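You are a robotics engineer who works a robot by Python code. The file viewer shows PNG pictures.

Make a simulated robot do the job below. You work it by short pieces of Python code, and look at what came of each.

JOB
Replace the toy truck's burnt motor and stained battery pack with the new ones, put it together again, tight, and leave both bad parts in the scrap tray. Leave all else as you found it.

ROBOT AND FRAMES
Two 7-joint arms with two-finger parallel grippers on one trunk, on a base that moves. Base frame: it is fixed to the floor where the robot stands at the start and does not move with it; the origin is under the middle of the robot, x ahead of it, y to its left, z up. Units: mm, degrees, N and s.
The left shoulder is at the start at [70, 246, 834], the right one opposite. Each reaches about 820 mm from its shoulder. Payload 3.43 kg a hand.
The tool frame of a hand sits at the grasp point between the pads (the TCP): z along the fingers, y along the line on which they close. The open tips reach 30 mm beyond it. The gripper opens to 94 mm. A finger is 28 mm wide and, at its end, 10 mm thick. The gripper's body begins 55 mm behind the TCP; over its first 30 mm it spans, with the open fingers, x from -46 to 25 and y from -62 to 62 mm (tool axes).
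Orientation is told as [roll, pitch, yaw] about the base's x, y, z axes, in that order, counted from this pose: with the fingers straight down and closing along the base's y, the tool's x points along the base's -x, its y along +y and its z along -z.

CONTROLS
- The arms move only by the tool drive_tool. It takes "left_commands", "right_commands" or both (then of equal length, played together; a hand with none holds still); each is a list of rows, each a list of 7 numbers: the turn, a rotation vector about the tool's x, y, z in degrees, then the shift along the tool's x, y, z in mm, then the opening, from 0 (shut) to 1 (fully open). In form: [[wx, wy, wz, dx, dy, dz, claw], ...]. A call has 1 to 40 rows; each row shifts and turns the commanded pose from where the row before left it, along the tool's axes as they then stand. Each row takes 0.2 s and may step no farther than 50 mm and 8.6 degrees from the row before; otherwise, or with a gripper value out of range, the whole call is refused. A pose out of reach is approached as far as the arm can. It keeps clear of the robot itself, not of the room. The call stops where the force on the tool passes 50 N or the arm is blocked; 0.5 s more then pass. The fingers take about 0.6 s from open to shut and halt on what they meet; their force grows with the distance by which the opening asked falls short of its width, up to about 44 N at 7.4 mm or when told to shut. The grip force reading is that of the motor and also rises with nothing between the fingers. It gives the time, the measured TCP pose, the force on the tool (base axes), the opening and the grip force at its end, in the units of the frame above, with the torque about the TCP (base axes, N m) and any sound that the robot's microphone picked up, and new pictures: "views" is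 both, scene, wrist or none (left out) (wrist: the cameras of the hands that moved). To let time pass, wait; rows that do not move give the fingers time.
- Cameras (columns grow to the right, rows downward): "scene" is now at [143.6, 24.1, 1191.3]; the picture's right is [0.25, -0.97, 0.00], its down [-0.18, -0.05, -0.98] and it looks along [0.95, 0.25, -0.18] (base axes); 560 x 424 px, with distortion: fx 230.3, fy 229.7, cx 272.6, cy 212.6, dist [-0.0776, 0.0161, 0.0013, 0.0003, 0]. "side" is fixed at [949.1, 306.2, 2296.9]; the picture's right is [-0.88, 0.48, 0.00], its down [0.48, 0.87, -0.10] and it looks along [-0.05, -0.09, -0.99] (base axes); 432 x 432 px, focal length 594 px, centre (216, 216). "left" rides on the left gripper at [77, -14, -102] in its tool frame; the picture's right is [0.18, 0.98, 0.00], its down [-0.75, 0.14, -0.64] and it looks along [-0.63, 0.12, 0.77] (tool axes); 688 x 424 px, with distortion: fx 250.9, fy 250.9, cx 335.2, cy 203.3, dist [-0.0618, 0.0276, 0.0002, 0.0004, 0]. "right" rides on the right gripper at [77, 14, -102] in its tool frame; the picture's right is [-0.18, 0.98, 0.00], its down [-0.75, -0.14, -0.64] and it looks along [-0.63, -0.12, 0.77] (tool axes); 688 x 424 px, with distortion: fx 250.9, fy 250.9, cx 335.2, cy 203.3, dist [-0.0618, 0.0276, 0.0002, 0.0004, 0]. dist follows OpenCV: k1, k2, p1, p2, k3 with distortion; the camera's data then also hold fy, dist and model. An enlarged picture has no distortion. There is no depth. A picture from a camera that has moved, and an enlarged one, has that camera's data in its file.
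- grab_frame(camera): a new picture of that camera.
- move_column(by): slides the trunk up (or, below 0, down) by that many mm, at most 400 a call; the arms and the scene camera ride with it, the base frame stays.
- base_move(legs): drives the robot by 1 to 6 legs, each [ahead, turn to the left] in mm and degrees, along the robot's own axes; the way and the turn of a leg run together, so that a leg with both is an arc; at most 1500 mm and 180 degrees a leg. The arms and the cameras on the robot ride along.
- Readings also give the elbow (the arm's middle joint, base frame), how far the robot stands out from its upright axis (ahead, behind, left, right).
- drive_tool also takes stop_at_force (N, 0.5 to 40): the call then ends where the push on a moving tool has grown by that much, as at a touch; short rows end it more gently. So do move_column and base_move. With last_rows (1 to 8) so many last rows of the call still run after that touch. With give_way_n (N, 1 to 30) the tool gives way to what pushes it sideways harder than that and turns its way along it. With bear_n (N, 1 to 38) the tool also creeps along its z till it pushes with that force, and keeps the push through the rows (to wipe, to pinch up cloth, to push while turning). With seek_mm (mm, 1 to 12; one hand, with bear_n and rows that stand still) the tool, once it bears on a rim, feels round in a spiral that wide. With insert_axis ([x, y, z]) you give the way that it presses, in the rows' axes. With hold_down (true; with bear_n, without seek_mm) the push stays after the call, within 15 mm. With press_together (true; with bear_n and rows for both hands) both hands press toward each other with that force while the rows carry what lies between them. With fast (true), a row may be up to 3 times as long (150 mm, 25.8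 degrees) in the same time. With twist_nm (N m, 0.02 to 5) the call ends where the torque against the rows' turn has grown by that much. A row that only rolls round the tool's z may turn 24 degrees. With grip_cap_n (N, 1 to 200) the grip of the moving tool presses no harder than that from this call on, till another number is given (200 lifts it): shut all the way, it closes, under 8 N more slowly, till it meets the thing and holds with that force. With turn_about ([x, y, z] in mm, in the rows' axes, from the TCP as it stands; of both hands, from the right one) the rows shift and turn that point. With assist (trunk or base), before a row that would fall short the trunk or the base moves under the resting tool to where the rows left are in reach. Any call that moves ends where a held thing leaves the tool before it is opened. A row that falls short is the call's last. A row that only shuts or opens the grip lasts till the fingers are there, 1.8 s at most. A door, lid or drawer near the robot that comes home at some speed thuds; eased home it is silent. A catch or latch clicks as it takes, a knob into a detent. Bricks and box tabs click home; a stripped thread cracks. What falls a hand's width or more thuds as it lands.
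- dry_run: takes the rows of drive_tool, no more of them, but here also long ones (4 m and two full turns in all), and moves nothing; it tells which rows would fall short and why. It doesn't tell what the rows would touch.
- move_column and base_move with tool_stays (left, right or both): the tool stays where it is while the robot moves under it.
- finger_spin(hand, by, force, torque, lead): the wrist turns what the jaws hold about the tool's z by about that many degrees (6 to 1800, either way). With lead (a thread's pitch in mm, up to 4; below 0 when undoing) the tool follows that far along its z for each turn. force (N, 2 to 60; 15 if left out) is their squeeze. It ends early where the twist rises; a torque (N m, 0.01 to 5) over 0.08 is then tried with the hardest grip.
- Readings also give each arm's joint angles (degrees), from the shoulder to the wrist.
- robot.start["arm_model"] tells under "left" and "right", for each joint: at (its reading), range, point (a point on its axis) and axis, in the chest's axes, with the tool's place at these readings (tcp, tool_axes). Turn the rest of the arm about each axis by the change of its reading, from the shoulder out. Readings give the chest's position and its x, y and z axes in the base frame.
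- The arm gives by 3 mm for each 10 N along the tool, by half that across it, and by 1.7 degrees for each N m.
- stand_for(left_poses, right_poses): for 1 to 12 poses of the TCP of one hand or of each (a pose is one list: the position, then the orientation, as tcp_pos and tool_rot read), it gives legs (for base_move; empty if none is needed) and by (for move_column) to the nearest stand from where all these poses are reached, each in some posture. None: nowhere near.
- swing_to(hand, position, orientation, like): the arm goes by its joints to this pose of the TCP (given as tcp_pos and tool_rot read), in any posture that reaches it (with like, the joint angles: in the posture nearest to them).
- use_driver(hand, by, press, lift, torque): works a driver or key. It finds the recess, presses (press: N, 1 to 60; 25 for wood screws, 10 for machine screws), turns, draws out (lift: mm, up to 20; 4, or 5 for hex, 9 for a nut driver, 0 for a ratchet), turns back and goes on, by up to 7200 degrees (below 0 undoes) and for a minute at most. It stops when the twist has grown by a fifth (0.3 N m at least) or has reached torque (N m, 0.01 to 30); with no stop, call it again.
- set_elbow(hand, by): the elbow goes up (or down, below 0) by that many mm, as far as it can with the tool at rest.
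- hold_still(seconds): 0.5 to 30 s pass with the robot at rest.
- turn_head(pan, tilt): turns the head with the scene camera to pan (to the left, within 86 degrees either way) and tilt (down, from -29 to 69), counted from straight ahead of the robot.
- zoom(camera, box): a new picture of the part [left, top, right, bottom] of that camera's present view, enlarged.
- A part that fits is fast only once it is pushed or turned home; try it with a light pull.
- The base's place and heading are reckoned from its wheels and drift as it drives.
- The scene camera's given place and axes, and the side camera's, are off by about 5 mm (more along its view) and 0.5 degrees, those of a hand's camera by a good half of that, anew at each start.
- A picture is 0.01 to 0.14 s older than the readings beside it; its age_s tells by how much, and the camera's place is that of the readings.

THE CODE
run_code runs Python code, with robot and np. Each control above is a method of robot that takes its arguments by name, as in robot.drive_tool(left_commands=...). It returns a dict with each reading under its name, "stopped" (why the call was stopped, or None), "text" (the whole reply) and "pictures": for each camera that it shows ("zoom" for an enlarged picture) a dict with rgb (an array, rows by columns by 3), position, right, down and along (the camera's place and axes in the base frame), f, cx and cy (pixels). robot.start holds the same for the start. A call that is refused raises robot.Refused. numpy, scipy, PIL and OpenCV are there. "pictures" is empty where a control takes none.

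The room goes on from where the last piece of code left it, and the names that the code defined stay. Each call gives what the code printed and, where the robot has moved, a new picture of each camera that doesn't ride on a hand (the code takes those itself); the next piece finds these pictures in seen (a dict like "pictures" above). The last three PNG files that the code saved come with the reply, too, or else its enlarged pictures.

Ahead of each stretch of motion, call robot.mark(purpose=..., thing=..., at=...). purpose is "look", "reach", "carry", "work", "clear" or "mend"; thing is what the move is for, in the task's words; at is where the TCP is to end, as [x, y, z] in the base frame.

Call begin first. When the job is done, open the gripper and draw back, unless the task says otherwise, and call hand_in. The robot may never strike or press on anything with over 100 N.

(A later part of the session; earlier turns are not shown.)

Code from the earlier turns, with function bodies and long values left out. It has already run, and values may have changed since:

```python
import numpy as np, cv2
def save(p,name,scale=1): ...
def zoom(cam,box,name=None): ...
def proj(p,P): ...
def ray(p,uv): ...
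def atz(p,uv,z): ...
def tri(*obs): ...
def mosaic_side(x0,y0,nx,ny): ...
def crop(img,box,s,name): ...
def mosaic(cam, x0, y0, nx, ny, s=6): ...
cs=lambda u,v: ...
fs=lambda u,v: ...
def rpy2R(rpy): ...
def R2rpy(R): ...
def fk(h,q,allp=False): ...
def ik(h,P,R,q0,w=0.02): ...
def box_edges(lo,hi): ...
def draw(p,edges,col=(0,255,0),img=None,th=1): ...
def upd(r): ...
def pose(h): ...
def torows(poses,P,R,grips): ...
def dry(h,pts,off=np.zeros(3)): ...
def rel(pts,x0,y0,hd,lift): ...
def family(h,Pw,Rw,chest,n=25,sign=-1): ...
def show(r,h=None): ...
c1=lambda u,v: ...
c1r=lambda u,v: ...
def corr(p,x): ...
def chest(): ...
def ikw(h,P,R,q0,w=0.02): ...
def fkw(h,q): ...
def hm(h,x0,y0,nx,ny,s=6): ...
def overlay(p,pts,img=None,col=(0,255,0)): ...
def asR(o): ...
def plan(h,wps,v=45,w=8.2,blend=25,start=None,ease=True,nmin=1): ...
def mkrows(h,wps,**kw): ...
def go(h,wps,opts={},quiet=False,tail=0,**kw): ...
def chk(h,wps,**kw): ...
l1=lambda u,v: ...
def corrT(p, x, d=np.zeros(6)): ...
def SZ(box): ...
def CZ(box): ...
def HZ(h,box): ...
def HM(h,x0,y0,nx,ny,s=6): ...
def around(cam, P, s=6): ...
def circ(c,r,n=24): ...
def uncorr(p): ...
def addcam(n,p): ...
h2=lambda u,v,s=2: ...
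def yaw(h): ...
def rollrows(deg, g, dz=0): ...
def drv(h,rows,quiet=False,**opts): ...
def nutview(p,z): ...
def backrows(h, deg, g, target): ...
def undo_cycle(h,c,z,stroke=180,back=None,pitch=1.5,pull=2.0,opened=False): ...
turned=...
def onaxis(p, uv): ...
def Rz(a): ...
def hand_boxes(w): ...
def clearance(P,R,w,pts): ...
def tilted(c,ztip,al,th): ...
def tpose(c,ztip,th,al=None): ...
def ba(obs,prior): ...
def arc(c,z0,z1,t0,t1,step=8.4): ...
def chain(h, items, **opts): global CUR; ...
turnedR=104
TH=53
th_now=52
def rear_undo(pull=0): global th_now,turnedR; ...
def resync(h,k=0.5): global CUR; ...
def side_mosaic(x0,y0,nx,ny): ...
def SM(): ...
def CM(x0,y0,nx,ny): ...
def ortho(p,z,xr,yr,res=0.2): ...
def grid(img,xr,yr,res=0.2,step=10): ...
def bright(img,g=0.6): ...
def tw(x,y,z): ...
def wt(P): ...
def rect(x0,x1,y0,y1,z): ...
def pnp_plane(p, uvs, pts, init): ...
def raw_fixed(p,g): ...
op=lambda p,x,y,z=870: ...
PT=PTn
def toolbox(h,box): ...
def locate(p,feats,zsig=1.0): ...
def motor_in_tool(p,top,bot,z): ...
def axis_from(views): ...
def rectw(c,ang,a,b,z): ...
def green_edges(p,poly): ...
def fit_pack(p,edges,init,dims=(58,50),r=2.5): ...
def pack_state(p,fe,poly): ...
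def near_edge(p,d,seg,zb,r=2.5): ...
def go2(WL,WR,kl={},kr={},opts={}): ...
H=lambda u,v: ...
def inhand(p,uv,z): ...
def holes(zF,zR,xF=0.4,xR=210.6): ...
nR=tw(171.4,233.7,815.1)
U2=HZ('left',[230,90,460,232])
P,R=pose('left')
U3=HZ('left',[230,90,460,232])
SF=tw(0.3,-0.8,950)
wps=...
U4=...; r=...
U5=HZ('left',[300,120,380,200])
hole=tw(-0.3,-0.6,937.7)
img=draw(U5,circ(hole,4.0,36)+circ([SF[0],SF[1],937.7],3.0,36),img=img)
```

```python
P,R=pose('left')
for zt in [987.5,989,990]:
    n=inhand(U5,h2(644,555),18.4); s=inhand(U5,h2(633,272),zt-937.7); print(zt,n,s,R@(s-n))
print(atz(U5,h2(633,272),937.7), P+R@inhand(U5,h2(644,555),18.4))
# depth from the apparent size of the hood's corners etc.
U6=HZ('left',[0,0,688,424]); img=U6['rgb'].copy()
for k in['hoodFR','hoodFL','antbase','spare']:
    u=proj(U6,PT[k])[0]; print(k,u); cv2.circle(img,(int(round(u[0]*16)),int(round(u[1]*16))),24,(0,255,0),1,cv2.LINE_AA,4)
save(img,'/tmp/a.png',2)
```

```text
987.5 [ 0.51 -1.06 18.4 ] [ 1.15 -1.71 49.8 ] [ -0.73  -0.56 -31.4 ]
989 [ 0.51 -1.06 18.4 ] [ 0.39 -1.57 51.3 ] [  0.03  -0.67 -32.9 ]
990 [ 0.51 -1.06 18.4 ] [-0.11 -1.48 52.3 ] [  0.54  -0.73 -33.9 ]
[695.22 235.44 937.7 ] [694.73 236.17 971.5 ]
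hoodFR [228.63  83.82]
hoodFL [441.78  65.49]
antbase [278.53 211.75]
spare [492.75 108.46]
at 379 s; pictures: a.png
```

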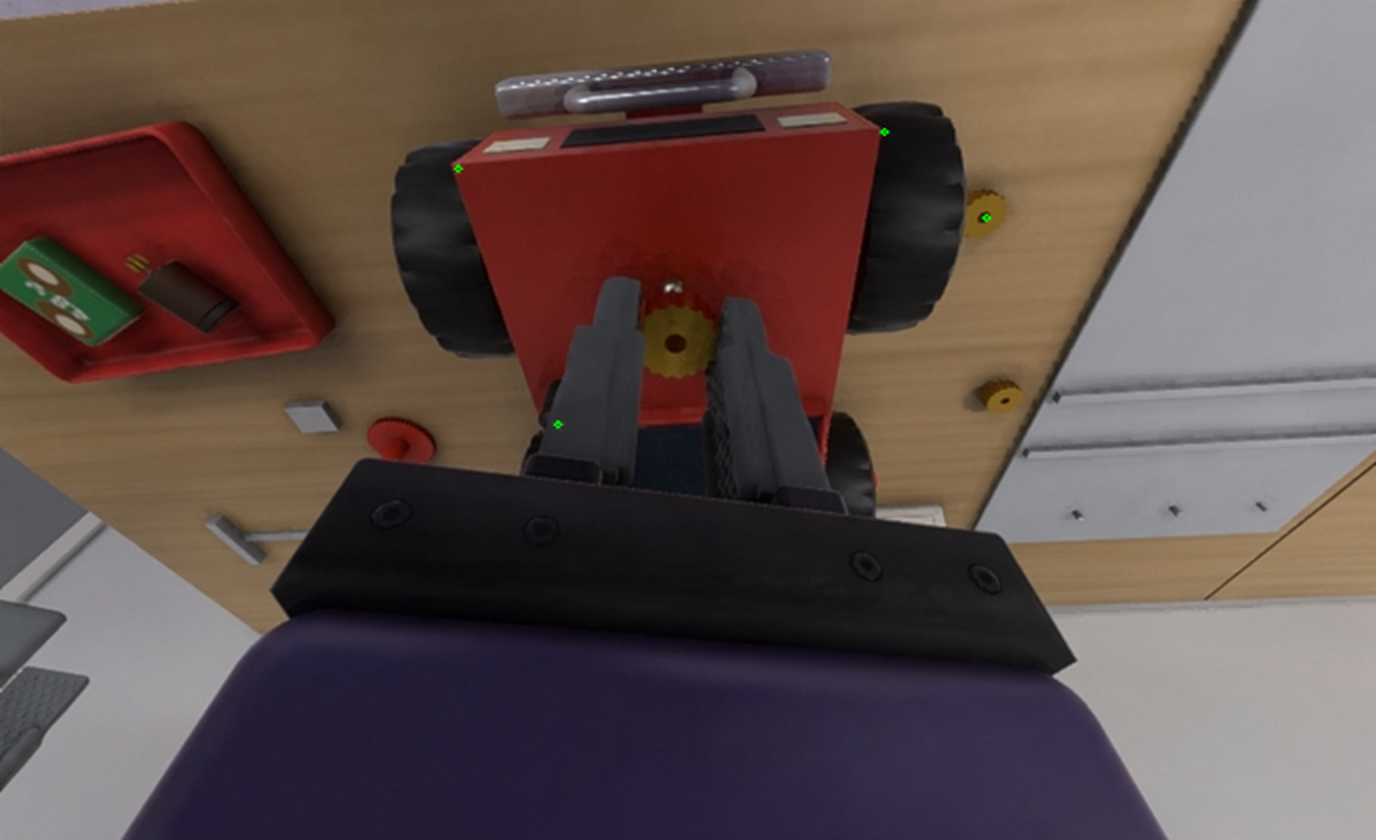

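```python
P,R=pose('left'); g=20.5/94
robot.mark(purpose='carry',thing='front thumb nut',at=[695.4,236.3,975.])
d=R.T@np.array([-0.1,-0.65,-5])
rows=[[0,0,0,*d,g]]+[[0,0,0,*(R.T@np.array([0,0,-2.0])),g]]*6
r=drv('left',rows,stop_at_force=3)
U7=HZ('left',[300,120,380,200]); save(bright(U7['rgb'],.7),'/tmp/a.png',2)
```

```text
stopped=stopped in row 7 (left hand): the force on the tool changed by as much as was asked; the commanded pose now lies on the row's line, as far along as the tool got; time=381.2; Ltcp_pos=[696.7, 237.1, 975.6]; Ltool_rot=[-0.1, -0.2, -17.9]; Lforce=[0.2, 0.8, 1.0]; Ltorque=[0.04, 0.01, 0.0]; Lgripper_width=24.1; Lgripper_force=21.5; Ljoint angles=[144.2, -12.9, 56.3, 122.1, -32.6, -40.1, 83.9]
  extra {"left joints allow a turn about the tool's z of": [300.0, -10.0], 'stopped in row 7 (left hand)': "the force on the tool changed by as much as was asked; the commanded pose now lies on the row's line, as far along as the tool got"}
at 381 s; pictures: scene, side, a.png
```

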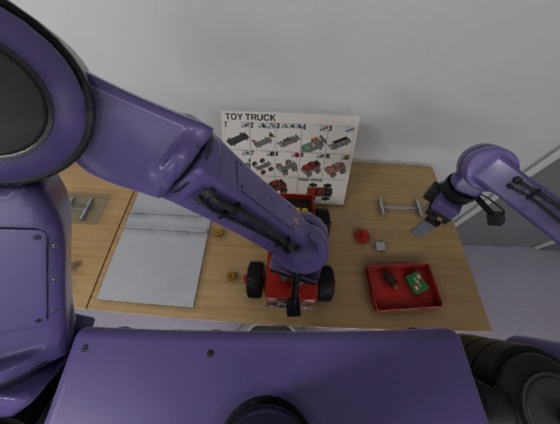

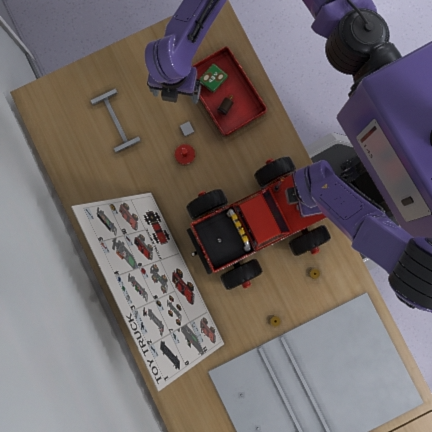

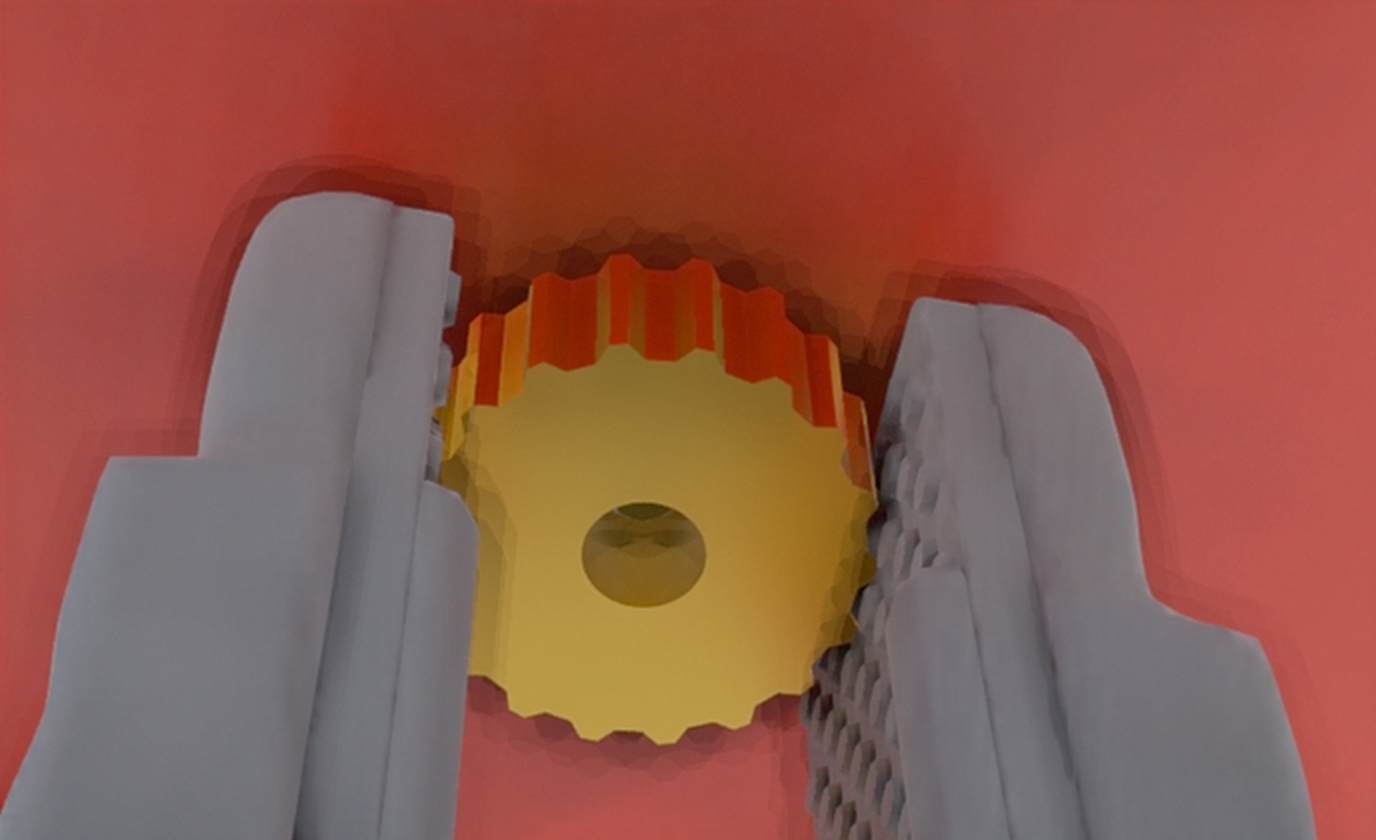

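```python
g=20.5/94
rows=rollrows(180,g,0)
print(robot.dry_run(left_commands=rows)['text'])
robot.mark(purpose='work',thing='front thumb nut',at=[695.4,236.3,975.])
r=drv('left',rows,bear_n=4,twist_nm=0.25)
U8=HZ('left',[300,120,380,200]); save(bright(U8['rgb'],.7),'/tmp/a.png',2)
```

```text
every row is in reach
stopped=None; time=383.4; Ltcp_pos=[694.9, 237.9, 975.0]; Ltool_rot=[0.1, 0.0, 161.8]; Lforce=[-5.1, 1.1, 2.5]; Ltorque=[0.06, 0.13, 0.04]; Lgripper_width=24.1; Lgripper_force=21.6; Ljoint angles=[111.6, 4.1, 69.4, 122.2, -59.5, -74.3, -65.8]
  extra {"left joints allow a turn about the tool's z of": [120.0, -170.0]}
at 383 s; pictures: scene, side, a.png
```

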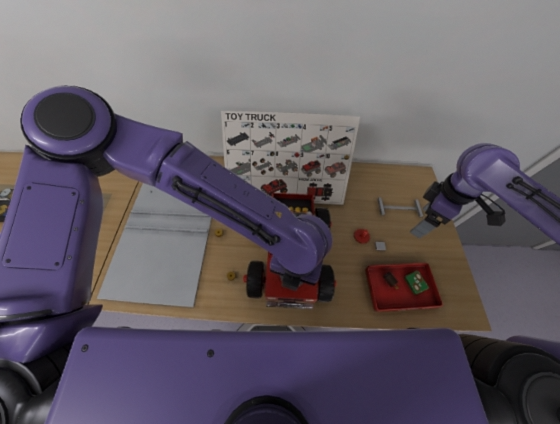

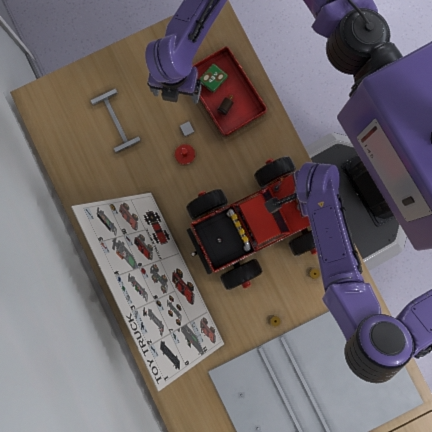

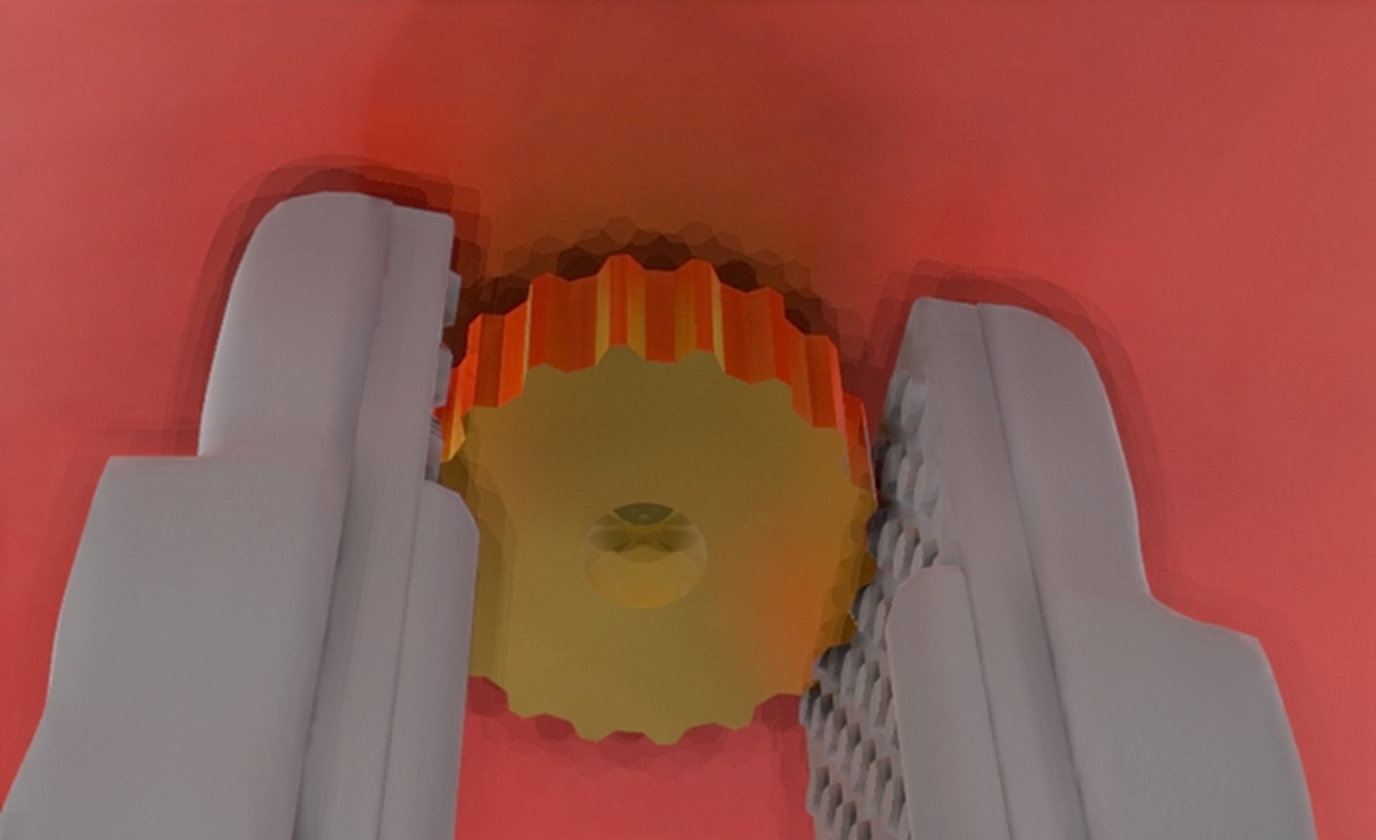

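```python
turnedF=180
def do_rows(shift=(0,0,0),back=172,fwd=172,pitch=1.35):
    P,R=pose('left')
    rows=[[0,0,0,0,0,0,33/94]]+backrows('left',-back,33/94,P+np.array(shift))
    rows+=[[0,0,0,0,0,0,20.5/94]]+rollrows(fwd,20.5/94,pitch*fwd/360)
    return rows
def do_cycle(shift=(0,0,0),back=172,fwd=172,tw_=0.15):
    global turnedF
    r=drv('left',do_rows(shift,back,fwd),quiet=True,twist_nm=tw_)
    turnedF+=fwd
    print(turnedF,r['stopped'],r['time'],r['left_tcp_pos'],r['left_tool_rot'],'F',r['left_force'],'T',r['left_torque'],r['left_gripper_width'],r['left_gripper_force'],r.get('heard'),r["left joints allow a turn about the tool's z of"])
    return r
print(robot.dry_run(left_commands=do_rows((-0.9,0,0.3)))['text'])
robot.mark(purpose='work',thing='front thumb nut',at=[695.,236.5,971.])
r=do_cycle((-0.9,0.1,0.3))
if not r['stopped']: r=do_cycle()
U9=HZ('left',[300,120,380,200]); save(bright(U9['rgb'],.7),'/tmp/a.png',2)
```

```text
every row is in reach
352 None 389.2 [695.0, 236.5, 972.8] [0.1, -0.3, 161.6] F [-4.7, 1.0, 1.0] T [-0.05, 0.06, 0.0] 23.4 21.3 None [120.0, -170.0]
524 None 394.9 [695.7, 237.5, 972.8] [0.1, 0.0, 161.8] F [-2.6, 1.6, 3.3] T [0.0, 0.07, 0.01] 23.4 21.2 None [120.0, -170.0]
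at 395 s; pictures: scene, side, a.png
```

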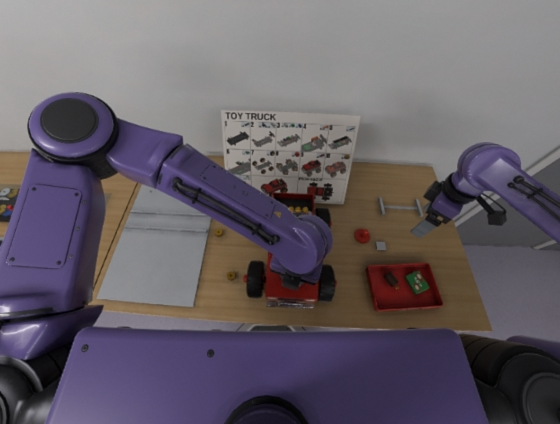

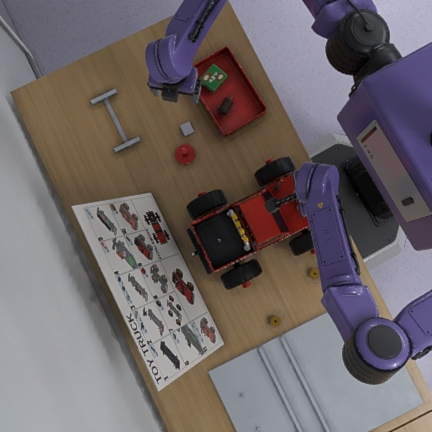

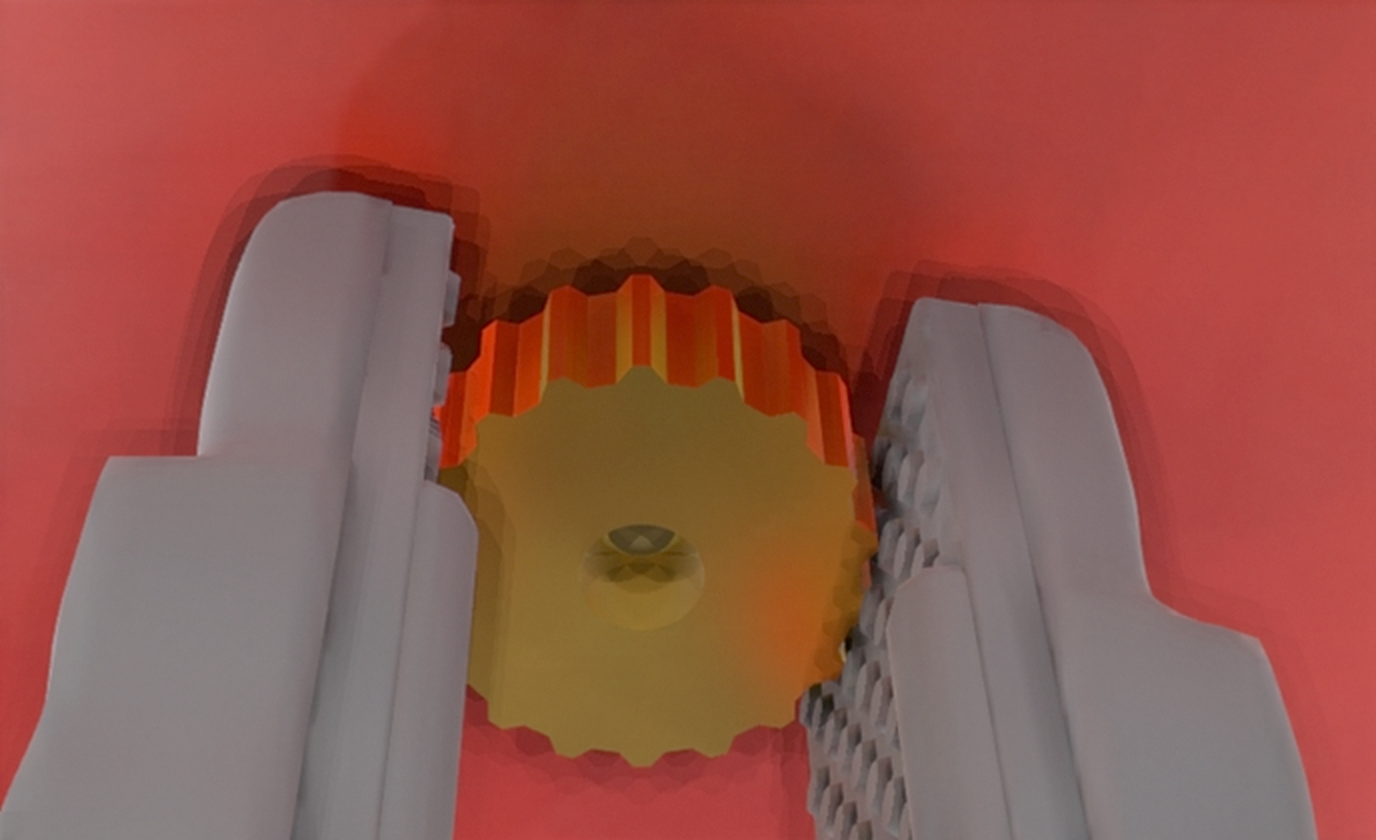

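```python
def do_cycle(shift=(0,0,0),back=172,fwd=172,tw_=0.15,pitch=1.1):
    global turnedF
    r=drv('left',do_rows(shift,back,fwd,pitch),quiet=True,twist_nm=tw_)
    turnedF+=fwd
    print(turnedF,r['stopped'],r['time'],r['left_tcp_pos'],r['left_tool_rot'],'F',r['left_force'],'T',r['left_torque'],r['left_gripper_width'],r['left_gripper_force'],r.get('heard'),r["left joints allow a turn about the tool's z of"])
    return r
robot.mark(purpose='work',thing='front thumb nut',at=[695.,236.5,971.])
ims=[]
for i in range(4):
    r=do_cycle((-0.2 if i==0 else 0,0,0.6 if i==0 else 0.1))
    u=HZ('left',[320,150,355,185]); ims.append(bright(u['rgb'],.7))
    if r['stopped']: break
save(np.vstack([np.hstack((ims+ims*3)[:2]),np.hstack((ims+ims*3)[2:4])]),'/tmp/a.png')
```

```text
696 None 400.1 [695.8, 238.7, 971.8] [-0.1, 0.0, 161.7] F [-3.3, 0.1, 0.3] T [-0.01, -0.02, 0.02] 23.4 17.7 None [120.0, -180.0]
868 None 405.1 [694.6, 237.2, 970.8] [0.1, 0.1, 161.5] F [-3.9, -0.3, 0.0] T [0.01, 0.03, 0.02] 23.8 16.9 None [120.0, -180.0]
1040 None 411.0 [694.6, 237.3, 970.4] [0.1, 0.1, 161.6] F [-3.6, 2.7, 3.2] T [0.0, 0.11, 0.0] 23.7 17.6 None [120.0, -180.0]
1212 None 416.4 [695.6, 236.6, 970.4] [-0.1, 0.1, 161.8] F [-0.8, 0.4, 2.9] T [0.04, 0.06, 0.03] 23.8 21.2 None [120.0, -180.0]
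at 416 s; pictures: scene, side, a.png
```

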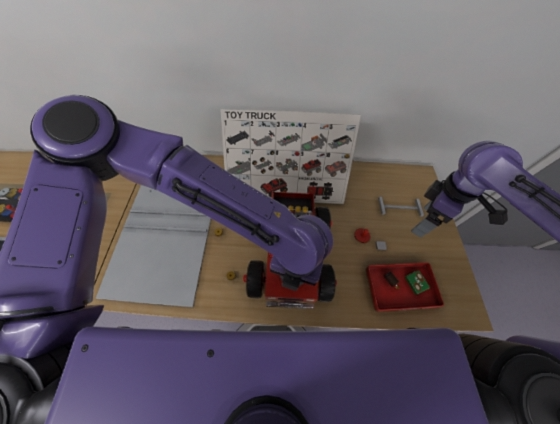

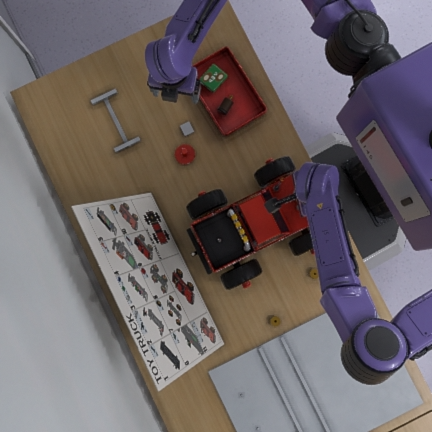

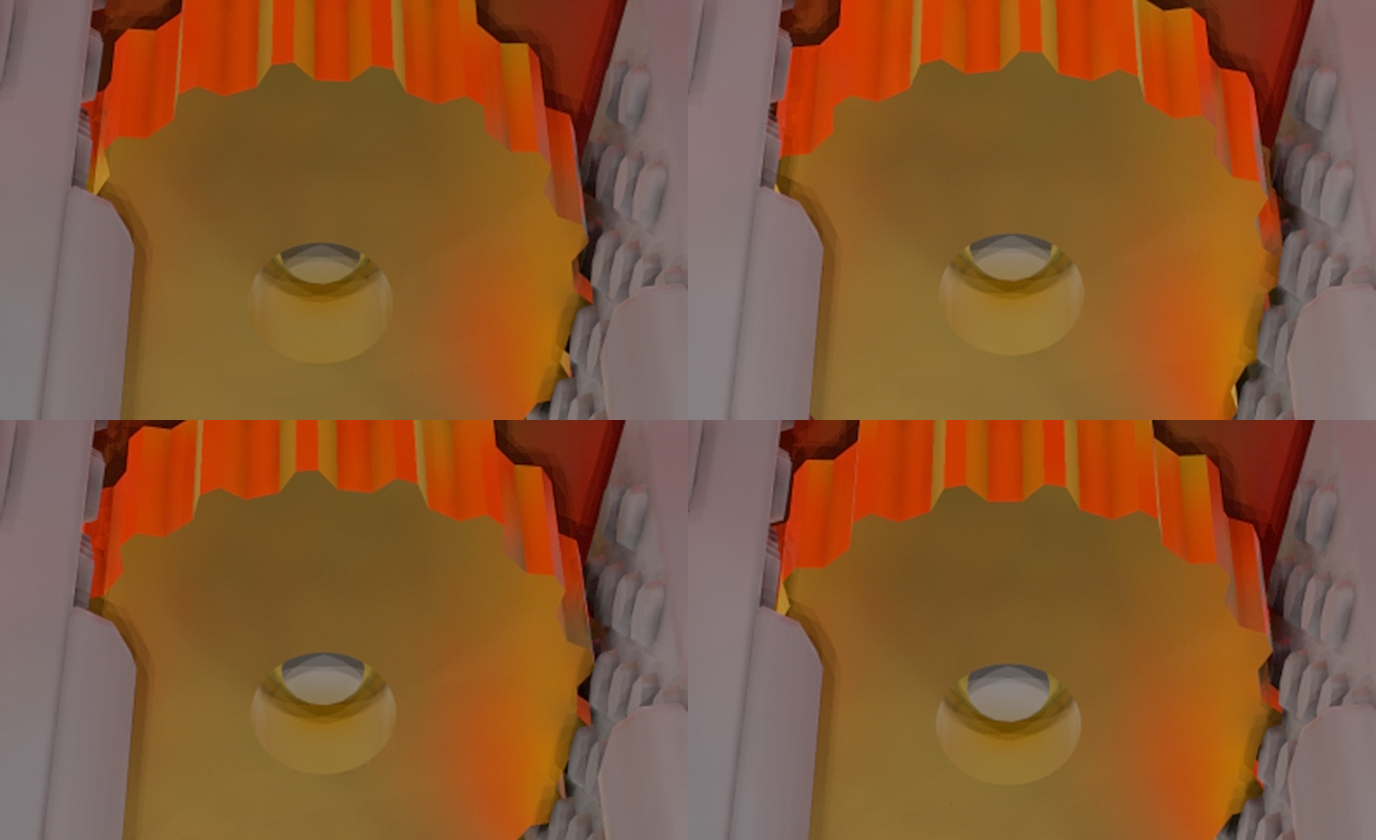

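```python
robot.mark(purpose='work',thing='front thumb nut',at=[695.,236.5,970.])
ims=[]
for i in range(2):
    r=do_cycle((0,0,0.9 if i==0 else 0.3),pitch=1.0)
    u=HZ('left',[320,150,355,185]); ims.append(bright(u['rgb'],.7))
    if r['stopped']: break
save(np.hstack(ims),'/tmp/a.png'); print(r['text'])
```

```text
1384 None 421.5 [695.7, 236.9, 969.2] [0.0, 0.0, 161.8] F [-3.4, 3.9, 0.1] T [0.02, 0.09, 0.03] 23.8 21.7 None [120.0, -180.0]
1556 stopped in row 16 (left hand): the torque grew by the amount asked; the commanded pose is now the measured one 426.8 [695.5, 237.0, 969.3] [0.3, -0.2, -114.3] F [0.4, 1.4, 0.7] T [0.02, -0.08, -0.12] 23.9 21.3 None [210.0, -100.0]
time: 426.8
left_tcp_pos: [695.5, 237.0, 969.3]
left_tool_rot: [0.3, -0.2, -114.3]
left_force: [0.4, 1.4, 0.7]
left_torque: [0.02, -0.08, -0.12]
left_gripper_width: 23.9
left_gripper_force: 21.3
left_joint angles: [123.7, -0.8, 64.1, 122.5, -53.9, -61.2, 10.7]
left_elbow: [756.3, 506.9, 1354.9]
right_tcp_pos: [830.5, -109.4, 1009.4]
right_tool_rot: [-0.2, 0.3, 50.3]
right_force: [-0.8, 0.2, 0.6]
right_torque: [0.02, -0.02, 0.03]
right_gripper_width: 79.1
right_gripper_force: 0.0
right_joint angles: [100.2, 92.0, 79.0, 121.8, -55.9, -109.1, 14.7]
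right_elbow: [526.0, -251.4, 1203.8]
left joints allow a turn about the tool's z of: [210.0, -100.0]
trunk travel left (down, up): [-786.0, 54.0]
robot x, y, heading: [438.2, 286.3, -0.1]
stands out: [452.0, 272.0, 310.0, 603.0]
chest position: [436.3, 286.3, 1205.3]
chest axes: [[1.0, 0.0013, 0.0004], [-0.0013, 1.0, 0.0007], [-0.0004, -0.0007, 1.0]]
head pan, tilt: [0.0, 60.0]
stopped in row 16 (left hand): the torque grew by the amount asked; the commanded pose is now the measured one
at 427 s; pictures: scene, side, a.png
```

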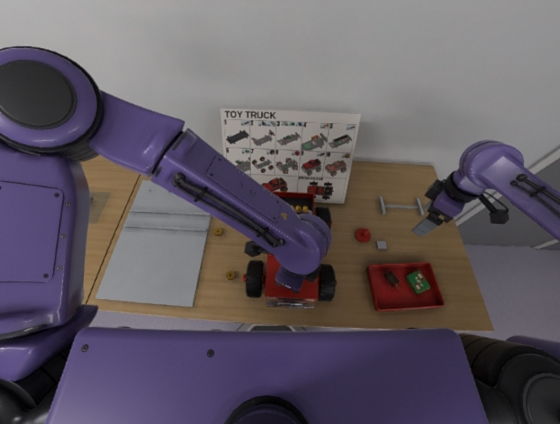

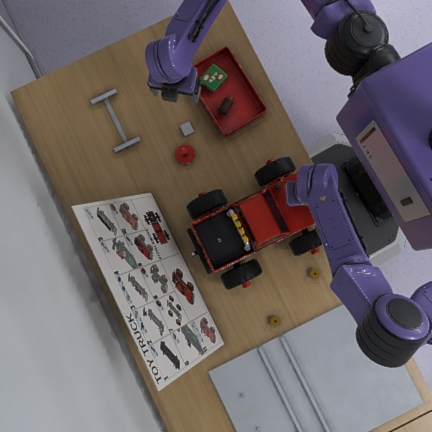

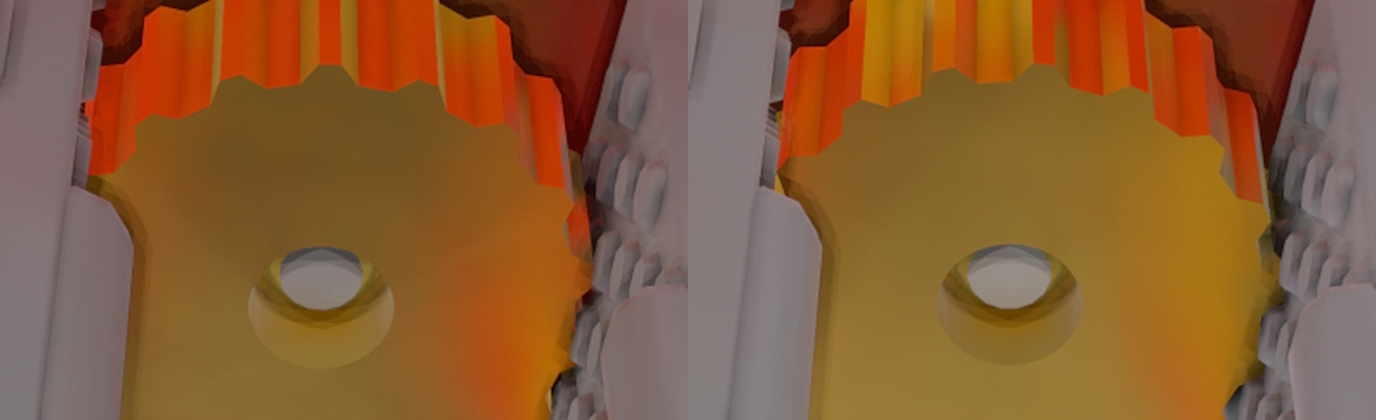

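```python
robot.mark(purpose='work',thing='front thumb nut',at=[695.5,237.,969.3])
g=16/94
rows=[[0,0,0,0,0,0,g]]+[[0,0,1.5,0,0,0,g]]*8
r=drv('left',rows,twist_nm=0.42)
u=HZ('left',[320,150,355,185]); save(np.hstack([ims[-1],bright(u['rgb'],.7)]),'/tmp/a.png')
```

```text
stopped=None; time=429.2; Ltcp_pos=[695.4, 236.9, 969.3]; Ltool_rot=[0.1, 0.0, -125.4]; Lforce=[-0.6, 1.3, -0.5]; Ltorque=[0.02, 0.0, 0.26]; Lgripper_width=23.7; Lgripper_force=42.9; Ljoint angles=[121.8, -0.1, 65.0, 122.3, -54.8, -63.3, 1.0]
  extra {"left joints allow a turn about the tool's z of": [190.0, -120.0]}
at 429 s; pictures: scene, side, a.png
```

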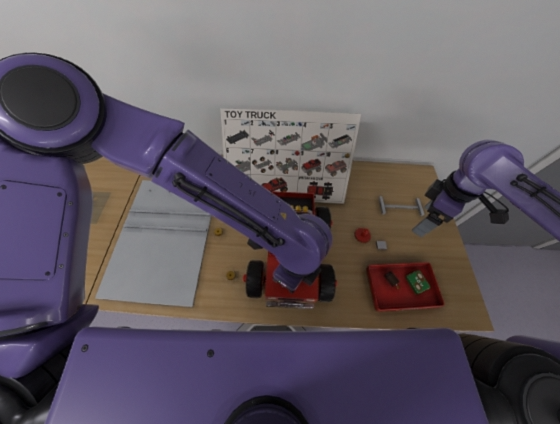

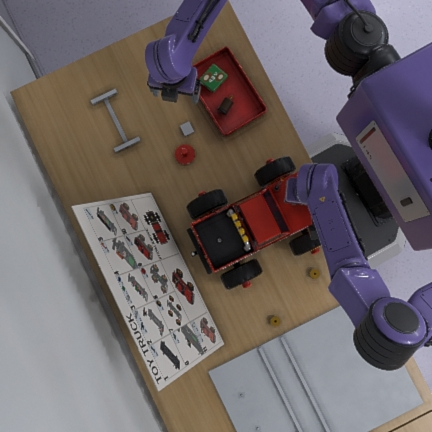

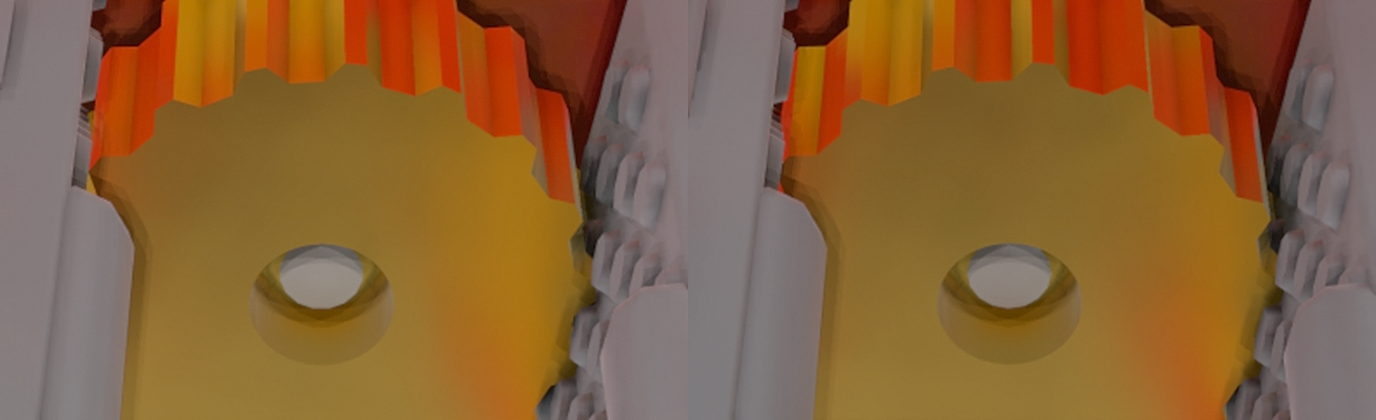

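```python
print(turned,turnedR,TH,th_now)
for k in['L2','L3','L4','L5','L6','L8','L9','L10']:
    p=globals()[k]
    try: print(k,p['rgb'].shape,p.get('tcp'),R2rpy(p['R']) if 'R' in p else None,round(p['f']))
    except Exception as e: print(k,type(p),e)
save(np.vstack([np.hstack([cv2.resize(bright(globals()[k]['rgb'],.7),(688,424)) for k in ks]) for ks in [('L3','L4'),('L8','L9')]]),'/tmp/a.png')
```

```text
1530 1482 53 53
L2 (1162, 1301, 3) [ 694.1  239.5 1031. ] [   0.1    0.  -100.2] 1418
L3 (420, 688, 3) [695.9 236.  972.2] [  0.1   0.  -99.8] 982
L4 (420, 688, 3) [696.  237.8 969.9] [  0.   -0.1 174.7] 983
L5 (420, 688, 3) [694.6 237.7 970.4] [ 0.  -0.2 -5. ] 983
L6 (420, 688, 3) [695.3 234.8 994.6] [ -0.1  -0.2 -17.8] 980
L8 (420, 688, 3) [907.  219.8 949.7] [ -0.1  18.2 -55. ] 983
L9 (420, 688, 3) [909.3 231.9 951. ] [-0.2 17.8 49.1] 983
L10 (420, 688, 3) [909.1 233.4 974.4] [ 0.  17.7 50.1] 982
at 429 s; pictures: a.png
```

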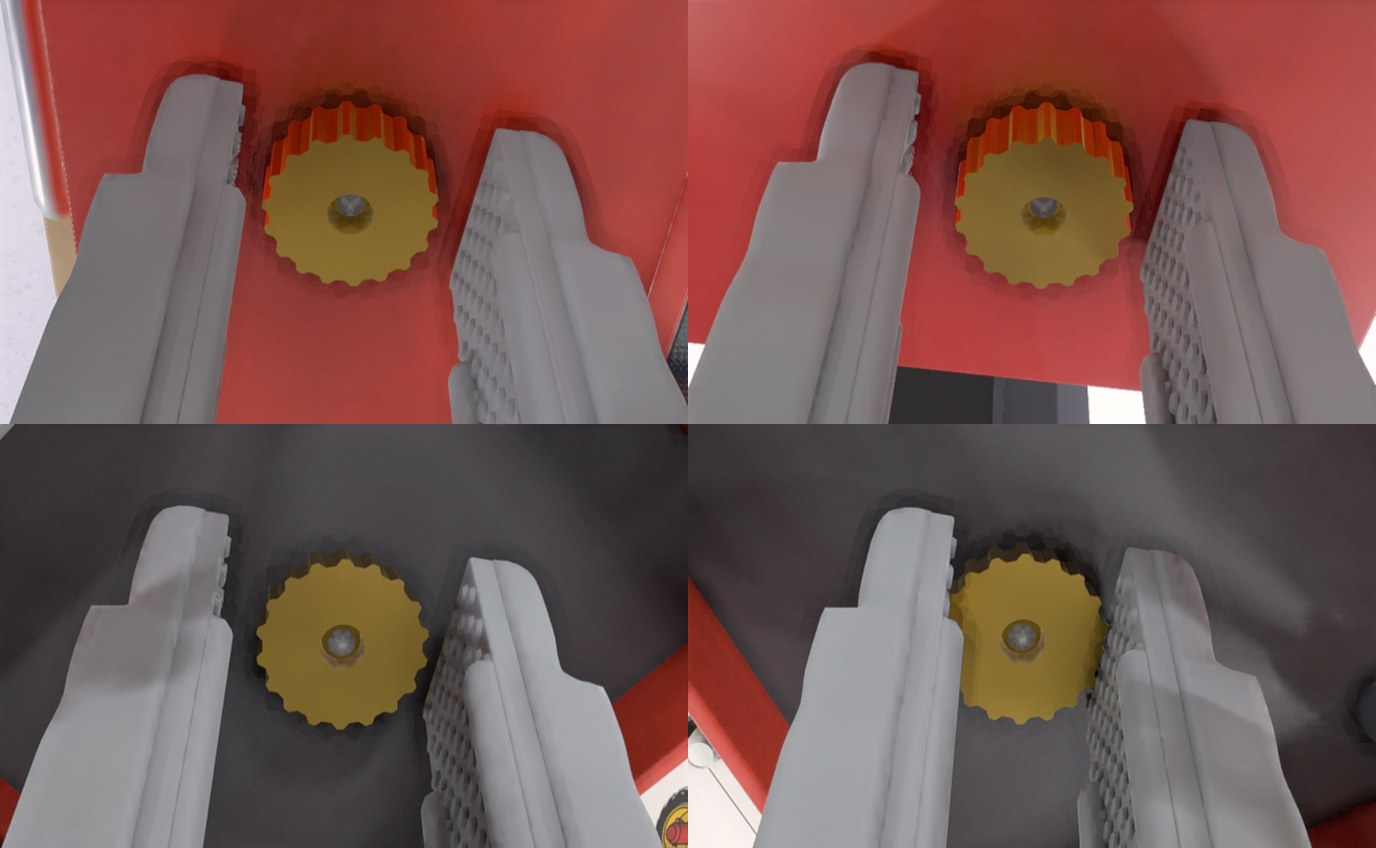

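```python
robot.mark(purpose='work',thing='front thumb nut',at=[695.4,236.9,969.3])
g=16/94
r=drv('left',[[0,0,1.6,0,0,0,g]]*5,twist_nm=0.14)
u2=HZ('left',[320,150,355,185]); save(np.hstack([bright(u['rgb'],.7),bright(u2['rgb'],.7)]),'/tmp/a.png')
```

```text
stopped=None; time=430.5; Ltcp_pos=[695.7, 237.7, 970.4]; Ltool_rot=[0.0, 0.0, -133.4]; Lforce=[-0.7, 1.3, -0.1]; Ltorque=[-0.01, -0.02, 0.28]; Lgripper_width=23.8; Lgripper_force=42.9; Ljoint angles=[119.8, 1.1, 65.9, 122.3, -55.7, -65.7, -5.8]
  extra {"left joints allow a turn about the tool's z of": [190.0, -130.0]}
at 431 s; pictures: scene, side, a.png
```

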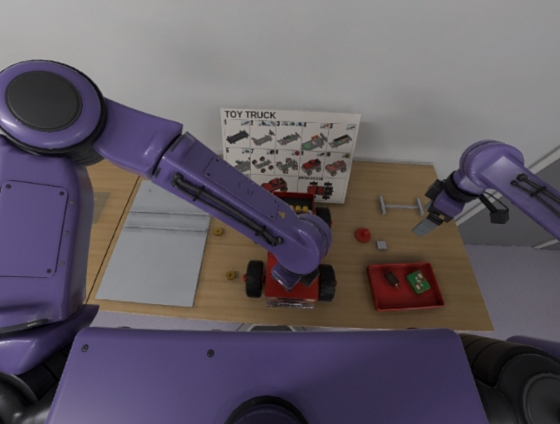

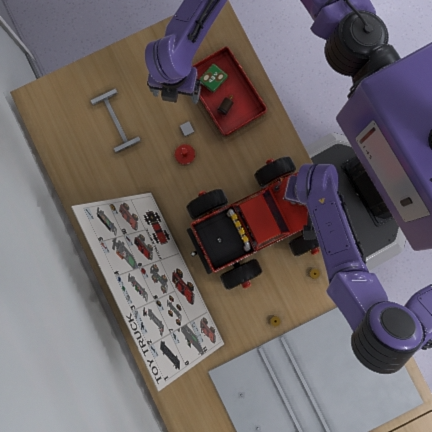

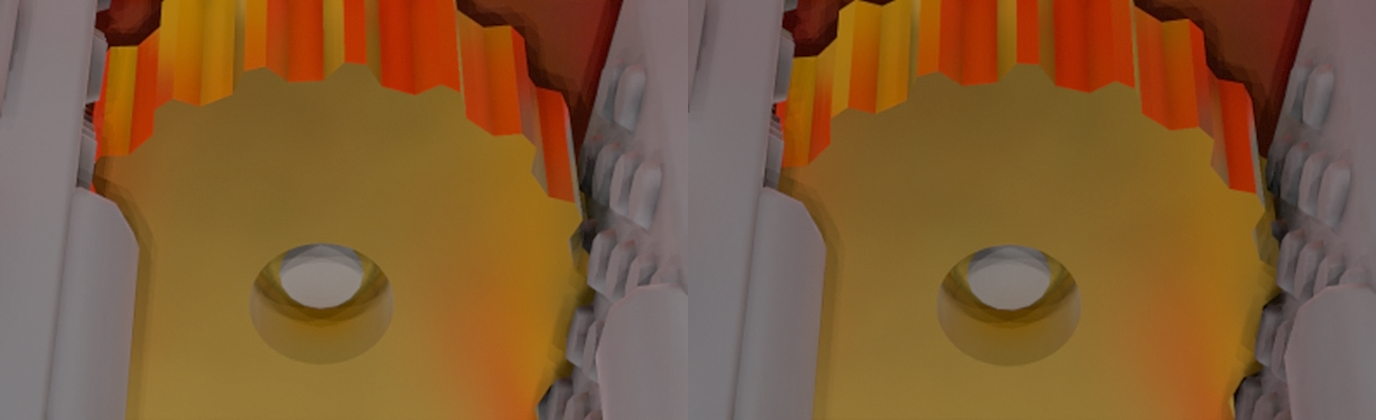

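```python
for zt in[805,806]: print(tpose(nR,zt,10)[0],R2rpy(tpose(nR,zt,10)[1]))
P,R=pose('left')
for th in [53,30,10]:
    hv=tpose(nR,828,th); hv2=tpose(nR,880,th)
    wps=[(P+[0,1,32],-128,36,22),([760,400,1010],-50,38),(hv2[0],hv2[1],38),(hv[0],hv[1],38,25)]
    print(th,chk('left',wps,blend=35), len(mkrows('left',wps,blend=35)))
print([ (j['range']) for j in robot.start['arm_model']['left']['joints']] if 'joints' in robot.start['arm_model']['left'] else robot.start['arm_model']['left'])
```

```text
[884.9  462.69 834.11] [-0.   18.    7.18]
[884.9  462.69 835.11] [-0.   18.    7.18]
53 every row is in reach 28
30 every row is in reach 25
10 every row is in reach 23
{'at': [164.38, 5.9, -25.52, 45.08, 75.93, -163.87, 48.9], 'range': [[-66.0, 170.0], [-23.0, 147.0], [-147.0, 147.0], [2.0, 144.0], [-164.0, 164.0], [-164.0, 164.0], [-172.0, 172.0]], 'point': [[69.9, 177.1, 0.1], [69.9, 246.3, 0.1], [93.1, 255.2, 83.3], [172.8, 288.8, 269.0], [245.7, 322.2, 345.9], [426.7, 407.7, 453.7], [427.0, 407.8, 398.7]], 'axis': [[0.0, -1.0, 0.0], [-0.9631, 0.0, 0.2691], [-0.2676, -0.1028, -0.958], [-0.4398, 0.8977, 0.0266], [-0.796, -0.376, -0.4743], [-0.6548, -0.5701, 0.4963], [-0.0044, -0.0018, 1.0]], 'slides': [False, False, False, False, False, False, False], 'tcp': [427.6, 408.0, 263.7], 'tool_axes': [[-1.0, 0.0002, -0.0044], [0.0002, 1.0, 0.0018], [0.0044, 0.0018, -1.0]]}
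at 431 s; pictures: scene, side
```

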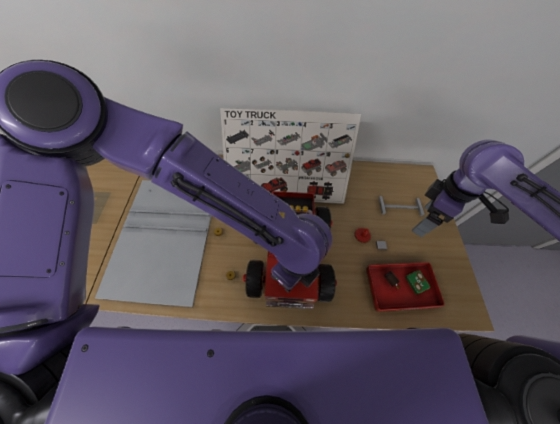

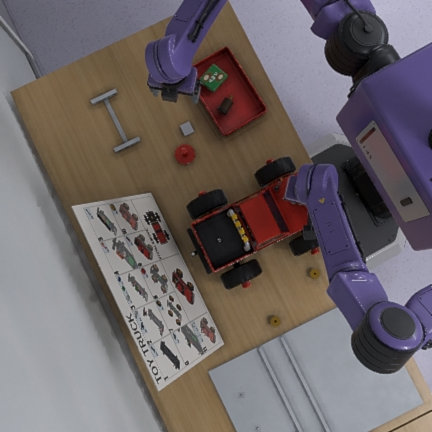

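```python
P,R=pose('left')
robot.mark(purpose='clear',thing='front thumb nut',at=[float(P[0]),float(P[1]+1),float(P[2]+32)])
r=drv('left',[[0,0,0,0,0,0,35/94]],quiet=True); print(r['left_force'],r['left_torque'],r['left_gripper_width'])
V0=HZ('left',[300,120,380,200]); save(bright(V0['rgb'],.7),'/tmp/b.png')
P,R=pose('left')
hv=tpose(nR,828,10); hv2=tpose(nR,880,10)
wps=[(P+[0,1,32],-128,36,22),([760,400,1010],-50,38),(hv2[0],hv2[1],38),(hv[0],hv[1],38,25)]
robot.mark(purpose='reach',thing='rear thumb nut',at=[float(x) for x in hv[0]])
r=go('left',wps,blend=35)
V1=HZ('left',[230,70,460,212]); save(draw(V1,circ(nR,12.5)+circ(nR,3.3)),'/tmp/a.png',2)
```

```text
[-0.2, 0.7, -0.8] [-0.01, 0.0, 0.03] 34.8
stopped=None; time=436.2; Ltcp_pos=[883.1, 462.4, 855.1]; Ltool_rot=[-0.4, 18.0, 7.1]; Lforce=[0.2, -0.3, -0.7]; Ltorque=[0.03, -0.05, 0.02]; Lgripper_width=37.4; Lgripper_force=0.1; Ljoint angles=[111.5, 18.4, 27.4, 92.8, -24.7, -58.4, 55.9]
  extra {"left joints allow a turn about the tool's z of": [260.0, -160.0]}
at 436 s; pictures: scene, side, b.png, a.png
```

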